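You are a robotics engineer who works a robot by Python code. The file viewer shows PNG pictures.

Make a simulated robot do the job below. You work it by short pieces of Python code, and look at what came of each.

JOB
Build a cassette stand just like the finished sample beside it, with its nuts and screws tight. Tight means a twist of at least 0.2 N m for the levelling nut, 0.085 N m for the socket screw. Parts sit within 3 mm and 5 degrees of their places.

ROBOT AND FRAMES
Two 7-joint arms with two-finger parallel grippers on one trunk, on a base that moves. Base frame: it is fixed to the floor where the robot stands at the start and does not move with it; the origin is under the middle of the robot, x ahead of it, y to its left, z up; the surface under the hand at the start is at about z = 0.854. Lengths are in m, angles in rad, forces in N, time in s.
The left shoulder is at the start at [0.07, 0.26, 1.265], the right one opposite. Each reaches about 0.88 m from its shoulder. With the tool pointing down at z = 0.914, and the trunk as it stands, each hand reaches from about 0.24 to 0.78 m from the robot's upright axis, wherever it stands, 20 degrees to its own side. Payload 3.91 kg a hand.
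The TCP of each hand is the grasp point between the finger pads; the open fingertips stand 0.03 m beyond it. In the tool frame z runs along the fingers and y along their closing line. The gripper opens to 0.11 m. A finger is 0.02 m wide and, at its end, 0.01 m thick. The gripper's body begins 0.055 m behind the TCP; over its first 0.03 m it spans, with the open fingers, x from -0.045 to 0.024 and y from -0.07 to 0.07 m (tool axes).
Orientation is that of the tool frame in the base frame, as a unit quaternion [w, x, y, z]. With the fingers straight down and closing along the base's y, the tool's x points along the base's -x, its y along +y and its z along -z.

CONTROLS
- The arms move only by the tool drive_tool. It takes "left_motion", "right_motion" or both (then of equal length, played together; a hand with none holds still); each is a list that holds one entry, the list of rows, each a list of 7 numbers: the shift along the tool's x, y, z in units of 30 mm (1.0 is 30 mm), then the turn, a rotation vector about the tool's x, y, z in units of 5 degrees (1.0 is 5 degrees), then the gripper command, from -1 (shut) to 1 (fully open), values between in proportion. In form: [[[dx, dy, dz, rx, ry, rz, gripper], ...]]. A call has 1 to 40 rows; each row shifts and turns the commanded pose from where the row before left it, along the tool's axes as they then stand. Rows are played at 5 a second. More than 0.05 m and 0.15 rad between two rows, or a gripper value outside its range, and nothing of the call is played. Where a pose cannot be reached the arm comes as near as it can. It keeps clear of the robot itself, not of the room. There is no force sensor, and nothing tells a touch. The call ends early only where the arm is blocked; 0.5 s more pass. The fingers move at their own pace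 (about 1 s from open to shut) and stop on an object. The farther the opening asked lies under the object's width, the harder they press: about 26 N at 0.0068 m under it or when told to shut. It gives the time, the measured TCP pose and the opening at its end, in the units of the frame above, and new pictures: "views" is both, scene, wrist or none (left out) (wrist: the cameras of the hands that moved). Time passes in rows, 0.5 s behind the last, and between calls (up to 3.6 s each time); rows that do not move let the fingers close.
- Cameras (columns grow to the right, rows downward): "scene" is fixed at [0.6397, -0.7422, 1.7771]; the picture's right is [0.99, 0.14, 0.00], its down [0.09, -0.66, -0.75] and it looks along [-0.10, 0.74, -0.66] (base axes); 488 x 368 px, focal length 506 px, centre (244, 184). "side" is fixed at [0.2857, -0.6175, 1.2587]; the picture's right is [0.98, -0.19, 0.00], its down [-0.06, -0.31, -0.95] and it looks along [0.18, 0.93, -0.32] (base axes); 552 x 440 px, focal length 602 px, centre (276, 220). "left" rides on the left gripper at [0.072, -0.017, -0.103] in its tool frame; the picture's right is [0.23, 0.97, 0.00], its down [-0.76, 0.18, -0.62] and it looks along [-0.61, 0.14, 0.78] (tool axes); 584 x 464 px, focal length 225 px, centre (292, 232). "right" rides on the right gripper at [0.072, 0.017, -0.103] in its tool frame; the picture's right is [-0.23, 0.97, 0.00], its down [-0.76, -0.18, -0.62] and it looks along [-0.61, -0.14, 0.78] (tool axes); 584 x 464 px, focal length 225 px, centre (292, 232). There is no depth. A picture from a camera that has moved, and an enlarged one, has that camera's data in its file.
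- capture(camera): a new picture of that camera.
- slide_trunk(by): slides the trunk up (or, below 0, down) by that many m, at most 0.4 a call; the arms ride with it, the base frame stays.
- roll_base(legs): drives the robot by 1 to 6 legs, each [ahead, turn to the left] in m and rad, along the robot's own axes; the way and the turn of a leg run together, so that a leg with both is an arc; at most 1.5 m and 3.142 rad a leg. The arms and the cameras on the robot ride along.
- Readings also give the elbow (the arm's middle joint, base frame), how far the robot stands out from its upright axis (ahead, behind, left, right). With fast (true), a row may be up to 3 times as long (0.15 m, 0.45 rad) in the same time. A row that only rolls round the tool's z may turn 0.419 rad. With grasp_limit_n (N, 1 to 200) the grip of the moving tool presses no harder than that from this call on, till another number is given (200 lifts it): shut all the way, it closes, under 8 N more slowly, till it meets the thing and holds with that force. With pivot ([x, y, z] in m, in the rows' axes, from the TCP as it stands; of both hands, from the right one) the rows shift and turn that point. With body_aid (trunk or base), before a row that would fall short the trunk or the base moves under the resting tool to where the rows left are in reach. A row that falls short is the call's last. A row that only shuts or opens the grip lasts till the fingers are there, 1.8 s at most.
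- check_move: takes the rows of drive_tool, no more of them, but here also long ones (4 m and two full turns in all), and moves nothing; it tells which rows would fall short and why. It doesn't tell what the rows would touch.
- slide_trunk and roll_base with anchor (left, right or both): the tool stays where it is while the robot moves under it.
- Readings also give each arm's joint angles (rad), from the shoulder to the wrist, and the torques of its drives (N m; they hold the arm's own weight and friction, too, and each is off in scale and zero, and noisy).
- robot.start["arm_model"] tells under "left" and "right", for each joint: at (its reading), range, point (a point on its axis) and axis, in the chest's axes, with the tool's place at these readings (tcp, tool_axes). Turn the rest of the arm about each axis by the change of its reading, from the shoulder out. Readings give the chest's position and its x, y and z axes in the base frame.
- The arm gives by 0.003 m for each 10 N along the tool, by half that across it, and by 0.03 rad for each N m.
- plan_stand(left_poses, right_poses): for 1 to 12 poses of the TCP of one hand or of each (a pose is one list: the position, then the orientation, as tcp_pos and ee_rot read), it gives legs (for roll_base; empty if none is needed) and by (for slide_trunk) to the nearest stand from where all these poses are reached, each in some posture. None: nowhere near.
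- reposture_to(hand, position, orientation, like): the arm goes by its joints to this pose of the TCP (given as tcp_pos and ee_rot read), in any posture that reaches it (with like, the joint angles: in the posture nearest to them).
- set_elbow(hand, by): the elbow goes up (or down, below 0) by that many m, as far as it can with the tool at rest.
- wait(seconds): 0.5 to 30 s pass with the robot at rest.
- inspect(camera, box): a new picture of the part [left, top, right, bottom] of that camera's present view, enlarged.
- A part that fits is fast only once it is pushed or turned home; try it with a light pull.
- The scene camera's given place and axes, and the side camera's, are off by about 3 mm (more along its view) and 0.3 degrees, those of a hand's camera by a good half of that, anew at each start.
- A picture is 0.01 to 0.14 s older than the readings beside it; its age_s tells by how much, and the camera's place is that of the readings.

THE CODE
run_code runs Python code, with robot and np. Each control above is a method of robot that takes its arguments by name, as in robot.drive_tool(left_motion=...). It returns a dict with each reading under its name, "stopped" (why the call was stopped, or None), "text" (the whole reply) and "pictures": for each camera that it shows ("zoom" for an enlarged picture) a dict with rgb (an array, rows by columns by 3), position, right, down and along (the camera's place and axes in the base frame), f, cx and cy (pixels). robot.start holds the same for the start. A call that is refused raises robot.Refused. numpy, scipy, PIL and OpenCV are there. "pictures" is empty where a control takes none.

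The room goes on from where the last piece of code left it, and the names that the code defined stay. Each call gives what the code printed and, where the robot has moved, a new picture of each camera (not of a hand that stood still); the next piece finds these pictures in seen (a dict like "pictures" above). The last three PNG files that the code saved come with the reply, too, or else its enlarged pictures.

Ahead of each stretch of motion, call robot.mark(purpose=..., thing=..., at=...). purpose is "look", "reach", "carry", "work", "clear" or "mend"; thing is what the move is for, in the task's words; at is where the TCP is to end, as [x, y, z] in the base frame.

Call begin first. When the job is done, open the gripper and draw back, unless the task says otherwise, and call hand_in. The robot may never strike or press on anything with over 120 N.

Request:
begin()

```text
The code runs in /workdir/runs/start0.
t: 0.0
left_tcp_pos: [0.5546, 0.258, 1.0948]
left_ee_rot: [0.0, 0.001, 1.0, 0.0]
left_width: 0.11
left_joint angles: [1.934, 0.55, -1.866, 1.646, -1.449, 0.3, 2.639]
left_joint torques: [23.8, -1.32, 6.96, -1.6, 0.06, -0.07, -0.06]
left_elbow: [0.3898, 0.4297, 1.3778]
right_tcp_pos: [0.4566, 0.0014, 1.0908]
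right_ee_rot: [0.0, 0.0, 1.0, 0.0]
right_width: 0.1101
right_joint angles: [1.944, 0.01, -1.759, 1.754, -1.319, 0.335, -2.962]
right_joint torques: [23.31, 2.1, 7.96, -3.53, 0.3, 0.11, 0.02]
right_elbow: [0.4229, -0.232, 1.3965]
trunk travel left (down, up): [-0.775, 0.165]
robot x, y, heading: [0.0021, 0.0047, -0.0]
stands out: [0.606, 0.284, 0.51, 0.323]
chest position: [0.0002, 0.0004, 1.2647]
chest axes: [[1.0, 0.0, -0.0002], [0.0, 1.0, -0.0001], [0.0002, 0.0001, 1.0]]
at 0 s; pictures: scene, right, left, side
```

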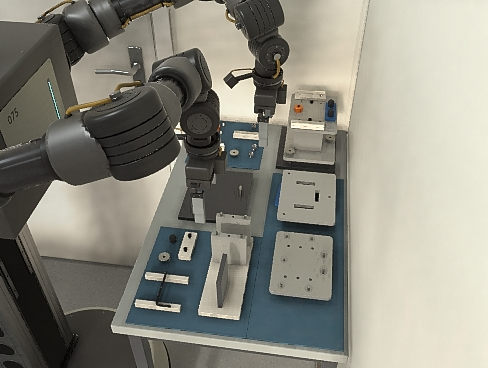

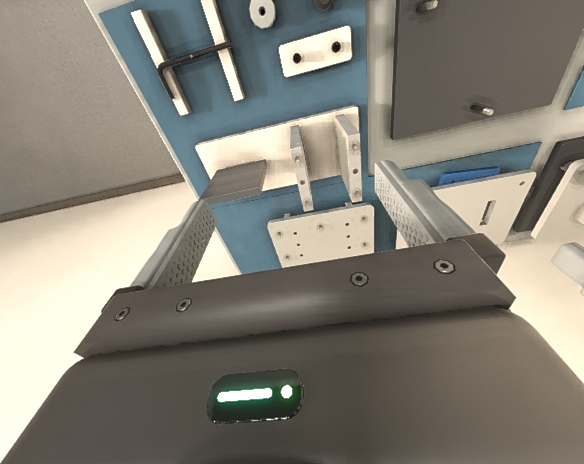

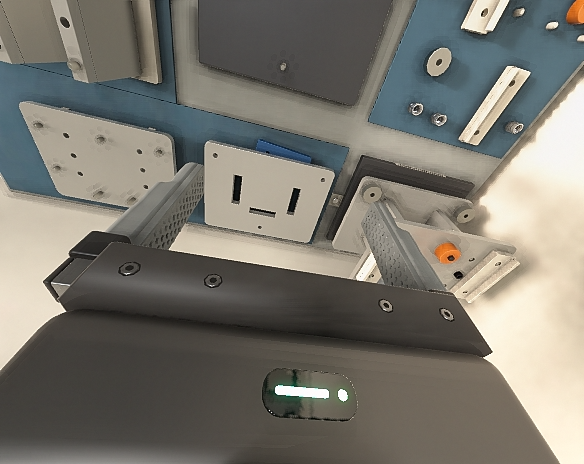

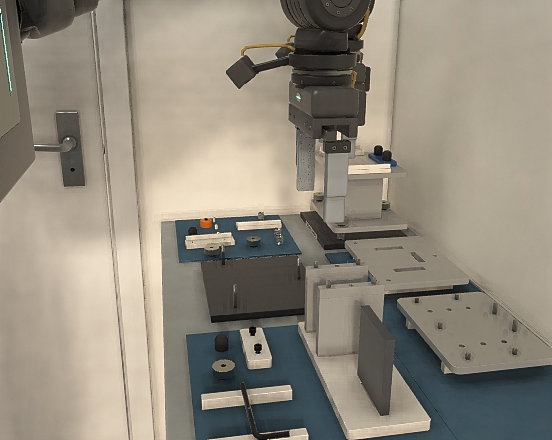

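```python
import os, json
from PIL import Image
print(os.getcwd())
print(robot.start.keys())
print(robot.start['text'][:3000])
print(json.dumps(robot.start['arm_model'],default=lambda o:o.tolist() if hasattr(o,'tolist') else str(o)))
r=robot.inspect(camera='scene',box=[270,80,350,180])
print(r['text'])
z=r['pictures']['zoom']
print({k:(v if k!='rgb' else v.shape) for k,v in z.items()})
r=robot.inspect(camera='side',box=[290,130,420,260])
r=robot.inspect(camera='left',box=[320,140,540,320])
```

```text
/workdir/runs/start0
dict_keys(['stopped', 'text', 't', 'left_tcp_pos', 'left_ee_rot', 'left_width', 'left_joint angles', 'left_joint torques', 'left_elbow', 'right_tcp_pos', 'right_ee_rot', 'right_width', 'right_joint angles', 'right_joint torques', 'right_elbow', 'trunk travel left (down, up)', 'robot x, y, heading', 'stands out', 'chest position', 'chest axes', 'pictures', 'arm_model'])
t: 0.0
left_tcp_pos: [0.5546, 0.258, 1.0948]
left_ee_rot: [0.0, 0.001, 1.0, 0.0]
left_width: 0.11
left_joint angles: [1.934, 0.55, -1.866, 1.646, -1.449, 0.3, 2.639]
left_joint torques: [23.8, -1.32, 6.96, -1.6, 0.06, -0.07, -0.06]
left_elbow: [0.3898, 0.4297, 1.3778]
right_tcp_pos: [0.4566, 0.0014, 1.0908]
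right_ee_rot: [0.0, 0.0, 1.0, 0.0]
right_width: 0.1101
right_joint angles: [1.944, 0.01, -1.759, 1.754, -1.319, 0.335, -2.962]
right_joint torques: [23.31, 2.1, 7.96, -3.53, 0.3, 0.11, 0.02]
right_elbow: [0.4229, -0.232, 1.3965]
trunk travel left (down, up): [-0.775, 0.165]
robot x, y, heading: [0.0021, 0.0047, -0.0]
stands out: [0.606, 0.284, 0.51, 0.323]
chest position: [0.0002, 0.0004, 1.2647]
chest axes: [[1.0, 0.0, -0.0002], [0.0, 1.0, -0.0001], [0.0002, 0.0001, 1.0]]
{"left": {"at": [1.93417, 0.55048, -1.86663, 1.64619, -1.44793, 0.29967, 2.63929], "range": [[-1.15192, 2.96706], [-0.40143, 2.56563], [-2.56563, 2.56563], [0.03491, 2.51327], [-1.46608, 1.46608], [-2.00713, 2.00713], [-3.00197, 3.00197]], "point": [[0.0697, 0.1876, 0.0001], [0.0697, 0.26, 0.0001], [0.1602, 0.3194, 0.0345], [0.3889, 0.4326, 0.1119], [0.5331, 0.2491, 0.0938], [0.5532, 0.2601, 0.0197], [0.5532, 0.2601, -0.0353]], "axis": [[0.0, -1.0, -0.0001], [-0.3555, -0.0001, 0.9347], [-0.7966, -0.523, -0.3031], [0.1976, 0.2486, -0.9482], [-0.8374, -0.4601, -0.2951], [-0.4816, 0.8764, 0.0002], [0.0001, -0.0001, 1.0]], "slides": [false, false, false, false, false, false, false], "tcp": [0.5532, 0.2601, -0.1703], "tool_axes": [[-1.0, -0.0002, 0.0001], [-0.0002, 1.0, 0.0001], [-0.0001, 0.0001, -1.0]]}, "right": {"at": [1.94499, 0.00977, -1.75912, 1.75388, -1.31999, 0.33441, -2.96165], "range": [[-1.15192, 2.96706], [-0.40143, 2.56563], [-2.56563, 2.56563], [0.03491, 2.51327], [-1.46608, 1.46608], [-2.00713, 2.00713], [-3.00197, 3.00197]], "point": [[0.0697, -0.188, 0.0001], [0.0697, -0.2603, 0.0001], [0.1754, -0.2614, 0.0416], [0.4243, -0.2335, 0.1331], [0.4315, -0.0037, 0.0889], [0.4565, 0.0008, 0.0157], [0.4565, 0.0008, -0.0393]], "axis": [[0.0, -1.0, -0.0001], [0.3657, 0.0001, -0.9307], [0.9307, -0.0098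, 0.3657], [-0.3575, 0.1871, 0.915], [0.9292, 0.1692, 0.3285], [-0.1792, 0.9838, 0.0001], [0.0003, 0.0001, -1.0]], "slides": [false, false, false, false, false, false, false], "tcp": [0.4566, 0.0009, -0.1743], "tool_axes": [[-1.0, -0.0002, -0.0003], [-0.0002, 1.0, 0.0001], [0.0003, 0.0001, -1.0]]}}
3.68 times; it has an f, cx and cy of its own
{'position': array([ 0.6397, -0.7422,  1.7771]), 'right': array([0.9904, 0.1382, 0.    ]), 'down': array([ 0.0917, -0.6576, -0.7478]), 'along': array([-0.1033,  0.7406, -0.6639]), 'f': 1860.4, 'cx': 1.1, 'cy': 382.7, 'age_s': 0.084, 'rgb': (368, 488, 3)}
at 0 s; pictures: 002_zoom.png, 003_zoom.png, 004_zoom.png
```

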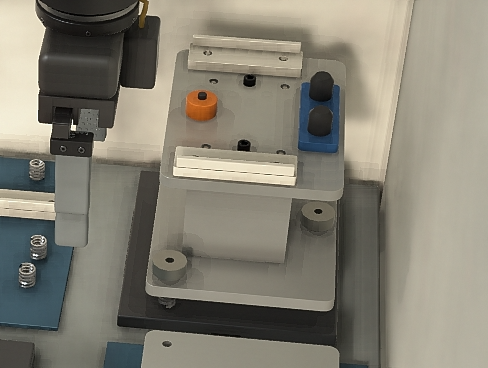

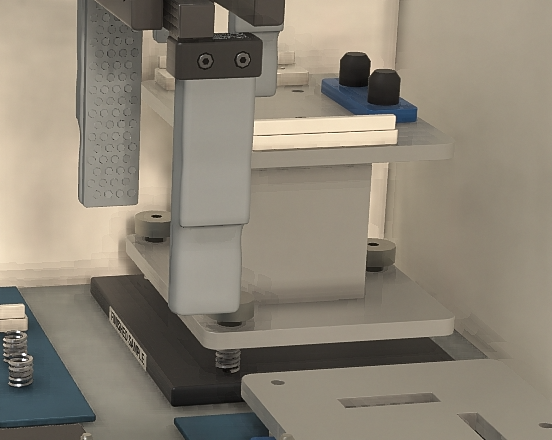

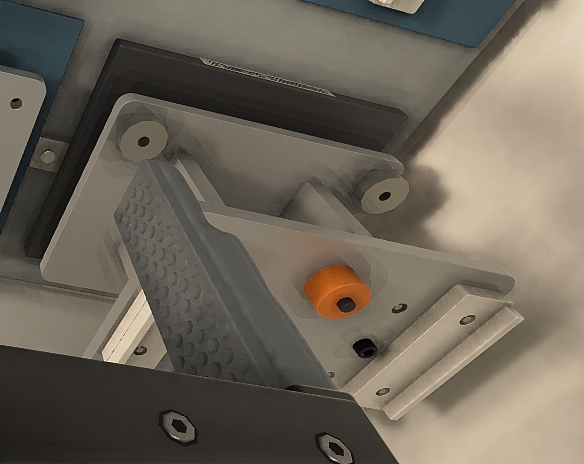

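```python
r=robot.inspect(camera='scene',box=[210,110,290,175])
r=robot.inspect(camera='side',box=[165,200,310,300])
r=robot.inspect(camera='left',box=[370,0,584,170])
```

```text
at 0 s; pictures: 005_zoom.png, 006_zoom.png, 007_zoom.png
```

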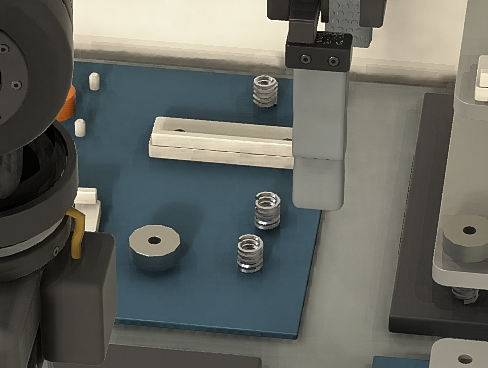

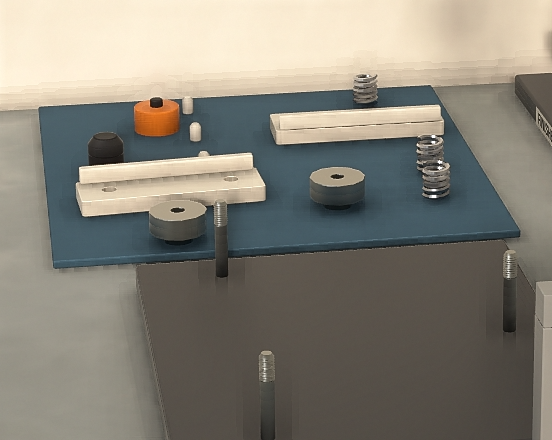

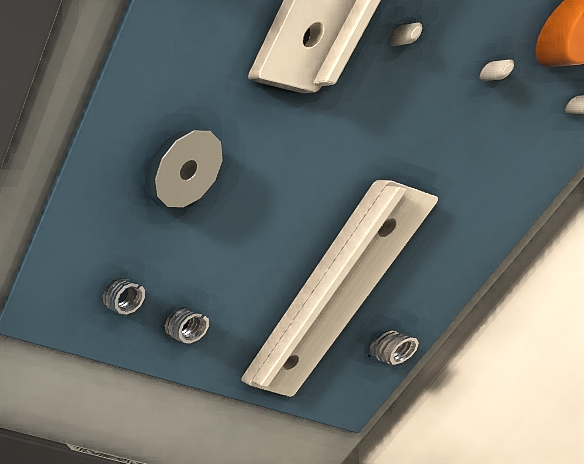

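```python
r=robot.inspect(camera='scene',box=[125,205,275,330])
r=robot.inspect(camera='scene',box=[255,160,365,245])
r=robot.inspect(camera='scene',box=[255,222,365,310])
```

```text
at 0 s; pictures: 008_zoom.png, 009_zoom.png, 010_zoom.png
```

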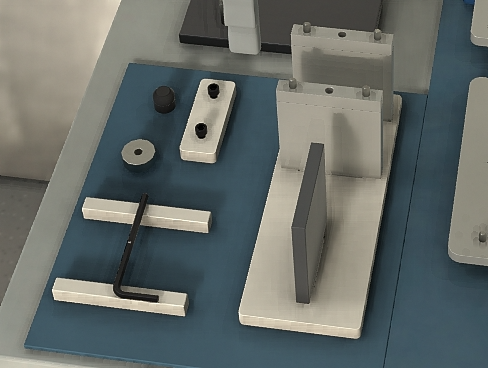

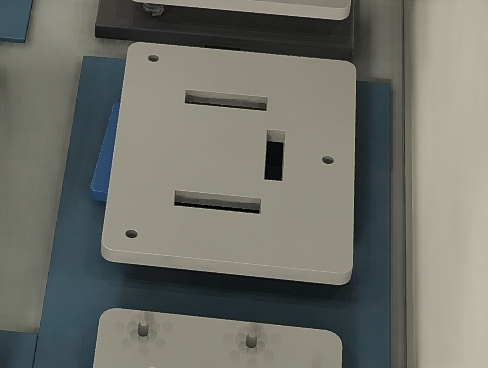

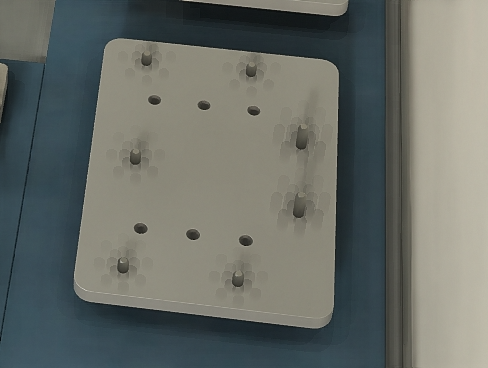

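```python
r=robot.inspect(camera='side',box=[180,310,330,440])
r=robot.inspect(camera='side',box=[290,230,470,380])
r=robot.inspect(camera='side',box=[380,270,552,400])
```

```text
at 0 s; pictures: 011_zoom.png, 012_zoom.png, 013_zoom.png
```

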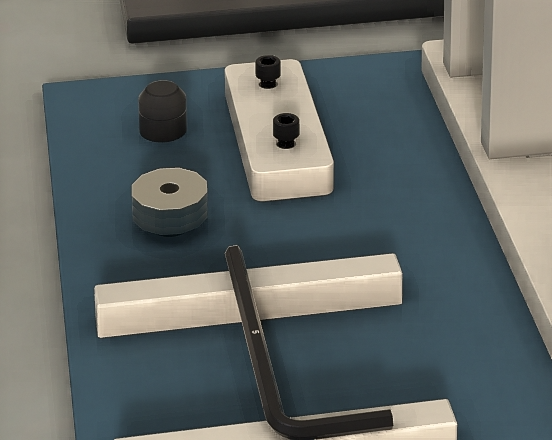

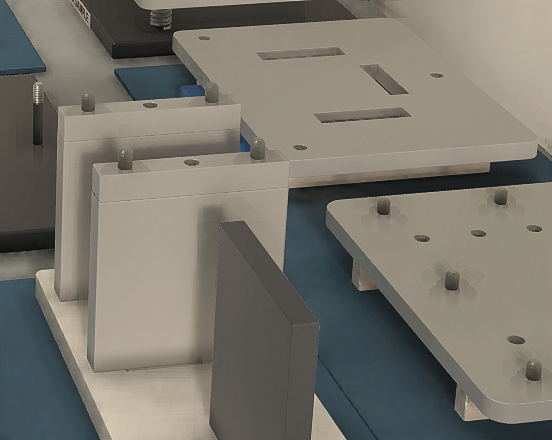

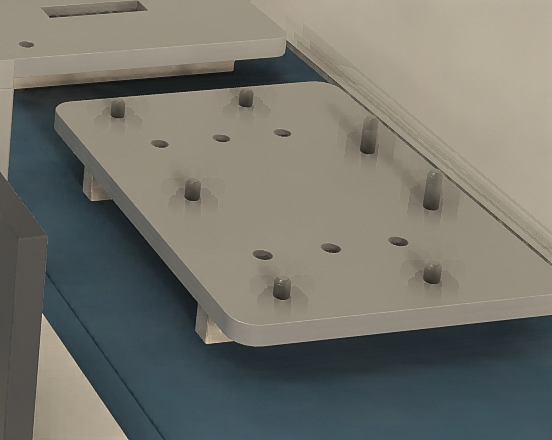

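```python
r=robot.inspect(camera='right',box=[230,0,380,110])
r=robot.inspect(camera='right',box=[240,100,400,270])
r=robot.inspect(camera='left',box=[190,120,350,250])
```

```text
at 0 s; pictures: 014_zoom.png, 015_zoom.png, 016_zoom.png
```

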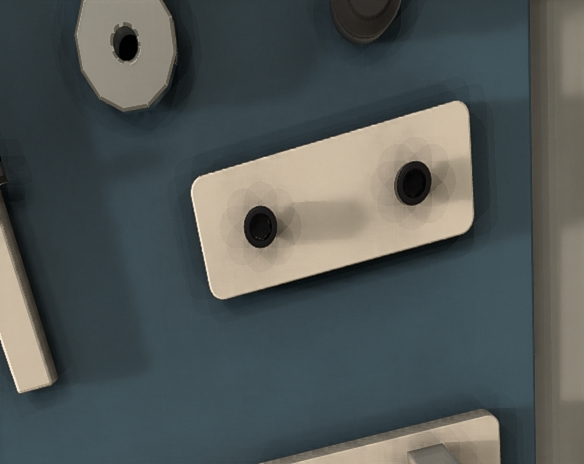

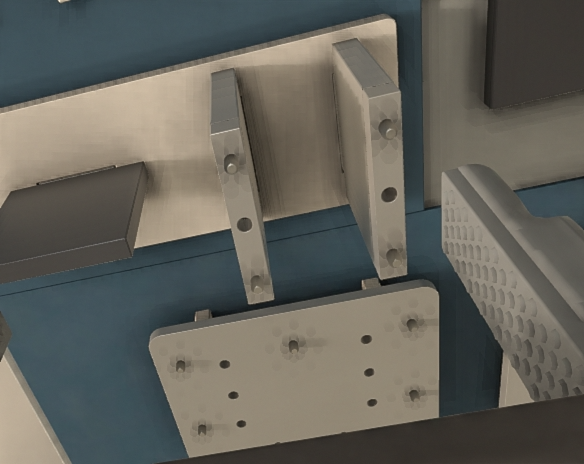

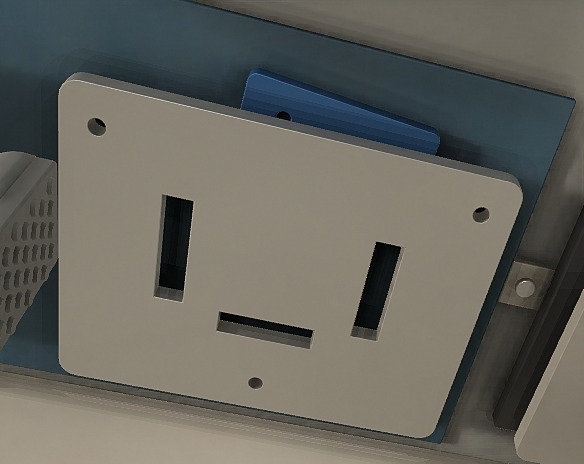

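```python
import time, cv2
lib = r'''
import numpy as np, cv2, time
from PIL import Image, ImageDraw
from scipy.spatial.transform import Rotation as Rot
def A(x): return np.array(x,float)
def camR(p):
    return np.stack([A(p['right']),A(p['down']),A(p['along'])],0)
def proj(p,P):
    P=A(P); q=(P-A(p['position']))@camR(p).T
    return np.stack([p['cx']+p['f']*q[...,0]/q[...,2],p['cy']+p['f']*q[...,1]/q[...,2]],-1)
def ray(p,u,v):
    d=A([(u-p['cx'])/p['f'],(v-p['cy'])/p['f'],1.0])@camR(p)
    return A(p['position']),d/np.linalg.norm(d)
def hit(p,u,v,z):
    o,d=ray(p,u,v); return o+d*(z-o[2])/d[2]
def tri(obs):
    M=np.zeros((3,3)); b=np.zeros(3); R=[]
    for p,u,v in obs:
        o,d=ray(p,u,v); N=np.eye(3)-np.outer(d,d); M+=N; b+=N@o; R.append((o,N))
    X=np.linalg.solve(M,b)
    return X,[round(float(np.linalg.norm(N@(X-o)))*1000,2) for o,N in R]
def save(img,name):
    Image.fromarray(np.ascontiguousarray(img)).save(name)
'''
open('lib.py','w').write(lib)
exec(lib)
SZ={'scene':(488,368),'side':(552,440),'left':(584,464),'right':(584,464)}
def Z(cam,box):
    return robot.inspect(camera=cam,box=[int(b) for b in box])['pictures']['zoom']
t0=time.time()
a=Z('scene',[280,85,345,134]); print(a['f'],a['cx'],a['cy'],a['rgb'].shape)
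b=Z('scene',[280,125,345,174])
c=Z('side',[330,140,410,204])
print(time.time()-t0)
print({k:(v if k!='rgb' else v.shape) for k,v in robot.start['pictures']['left'].items()})
```

```text
3795.4 -270.3 743.3 (368, 488, 3)
0.9290962219238281
{'position': array([0.4819, 0.2431, 1.1977]), 'right': array([-0.2276,  0.9738,  0.0011]), 'down': array([0.7621, 0.1774, 0.6227]), 'along': array([ 0.6062,  0.1426, -0.7825]), 'f': 224.7, 'cx': 292.0, 'cy': 232.0, 'age_s': 0.034, 'rgb': (464, 584, 3)}
at 0 s; pictures: 017_zoom.png, 018_zoom.png, 019_zoom.png
```

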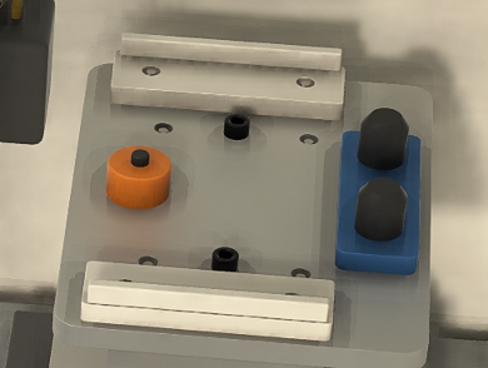

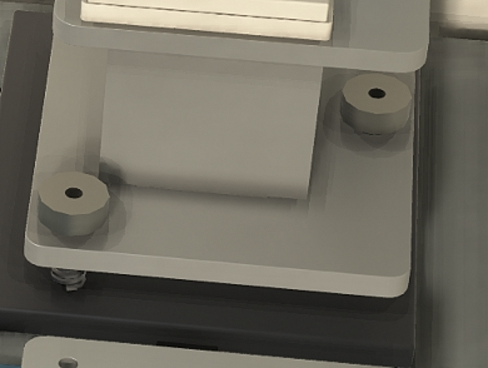

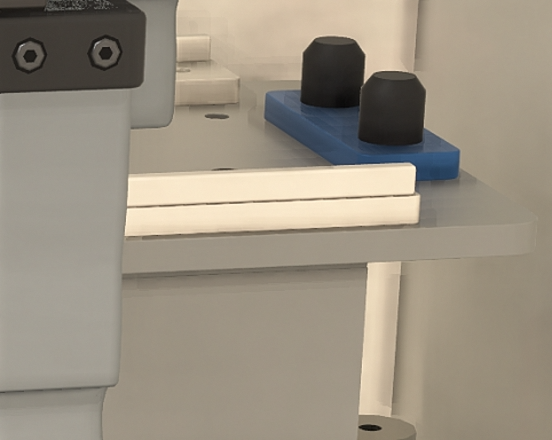

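```python
lib2 = r'''
def stitch(cam,box,k=6):
    """k-times picture of box, with camera data"""
    W,H=SZ[cam]
    base=robot.capture(camera=cam)['pictures'][cam]
    l,t,r,b=box
    out=np.zeros(((b-t)*k,(r-l)*k,3),np.uint8)
    P=dict(base); P['f']=base['f']*k; P['cx']=(base['cx']-l)*k; P['cy']=(base['cy']-t)*k
    tw=int(W/k); th=int(H/k)
    for y in range(t,b,th-2):
        for x in range(l,r,tw-2):
            x0=max(0,min(x-1,W-tw)); y0=max(0,min(y-1,H-th))
            z=Z(cam,[x0,y0,x0+tw,y0+th])
            s=P['f']/z['f']
            # pixel centres: continuous coords u=i+0.5
            M=np.array([[s,0,P['cx']-s*z['cx']+0.5*s-0.5],[0,s,P['cy']-s*z['cy']+0.5*s-0.5]])
            w=cv2.warpAffine(z['rgb'],M,(out.shape[1],out.shape[0]),flags=cv2.INTER_CUBIC,borderMode=cv2.BORDER_REPLICATE)
            xa=(x-l)*k; ya=(y-t)*k
            out[ya:ya+(th-2)*k,xa:xa+(tw-2)*k]=w[ya:ya+(th-2)*k,xa:xa+(tw-2)*k]
    P['rgb']=out
    return P
def crop(p,box,s=1.0):
    l,t,r,b=box
    q=dict(p); im=p['rgb'][t:b,l:r]
    if s!=1: im=cv2.resize(im,None,fx=s,fy=s,interpolation=cv2.INTER_CUBIC)
    q['rgb']=im; q['f']=p['f']*s; q['cx']=(p['cx']-l)*s; q['cy']=(p['cy']-t)*s
    return q
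def ortho(p,z,xr,yr,res=0.0002,grid=0.01,gain=1.0):
    """top view on plane z: picture up = +x, left = +y"""
    xs=np.arange(xr[1],xr[0],-res)-res/2; ys=np.arange(yr[1],yr[0],-res)-res/2
    X,Y=np.meshgrid(xs,ys,indexing='ij')
    uv=proj(p,np.stack([X,Y,np.full_like(X,z)],-1)).astype(np.float32)-0.5
    im=cv2.remap(p['rgb'],uv[...,0],uv[...,1],cv2.INTER_CUBIC)
    if gain!=1: im=np.clip(im.astype(float)*gain,0,255).astype(np.uint8)
    if grid:
        I=Image.fromarray(im); d=ImageDraw.Draw(I,'RGBA')
        for gx in np.arange(np.ceil(xr[0]/grid)*grid,xr[1],grid):
            v=(xr[1]-gx)/res; d.line([(0,v),(im.shape[1],v)],fill=(255,255,0,60)); d.text((0,v),'%d'%round(gx*1000),fill=(255,0,0,255))
        for gy in np.arange(np.ceil(yr[0]/grid)*grid,yr[1],grid):
            u=(yr[1]-gy)/res; d.line([(u,0),(u,im.shape[0])],fill=(255,255,0,60)); d.text((u+1,0),'%d'%round(gy*1000),fill=(255,0,0,255))
        im=np.array(I)
    return im
'''
open('lib2.py','w').write(lib2); exec(lib2)
t0=time.time()
S0=stitch('scene',[120,80,360,340])
D0=stitch('side',[160,130,552,440])
L0=stitch('left',[0,0,584,320])
R0=stitch('right',[110,0,584,280])
print(time.time()-t0)
import pickle
pickle.dump(dict(S0=S0,D0=D0,L0=L0,R0=R0),open('start.pkl','wb'))
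save(S0['rgb'],'S0.png'); save(D0['rgb'],'D0.png'); save(L0['rgb'],'L0.png'); save(R0['rgb'],'R0.png')
```

```text
54.41408848762512
at 0 s; pictures: S0.png
```

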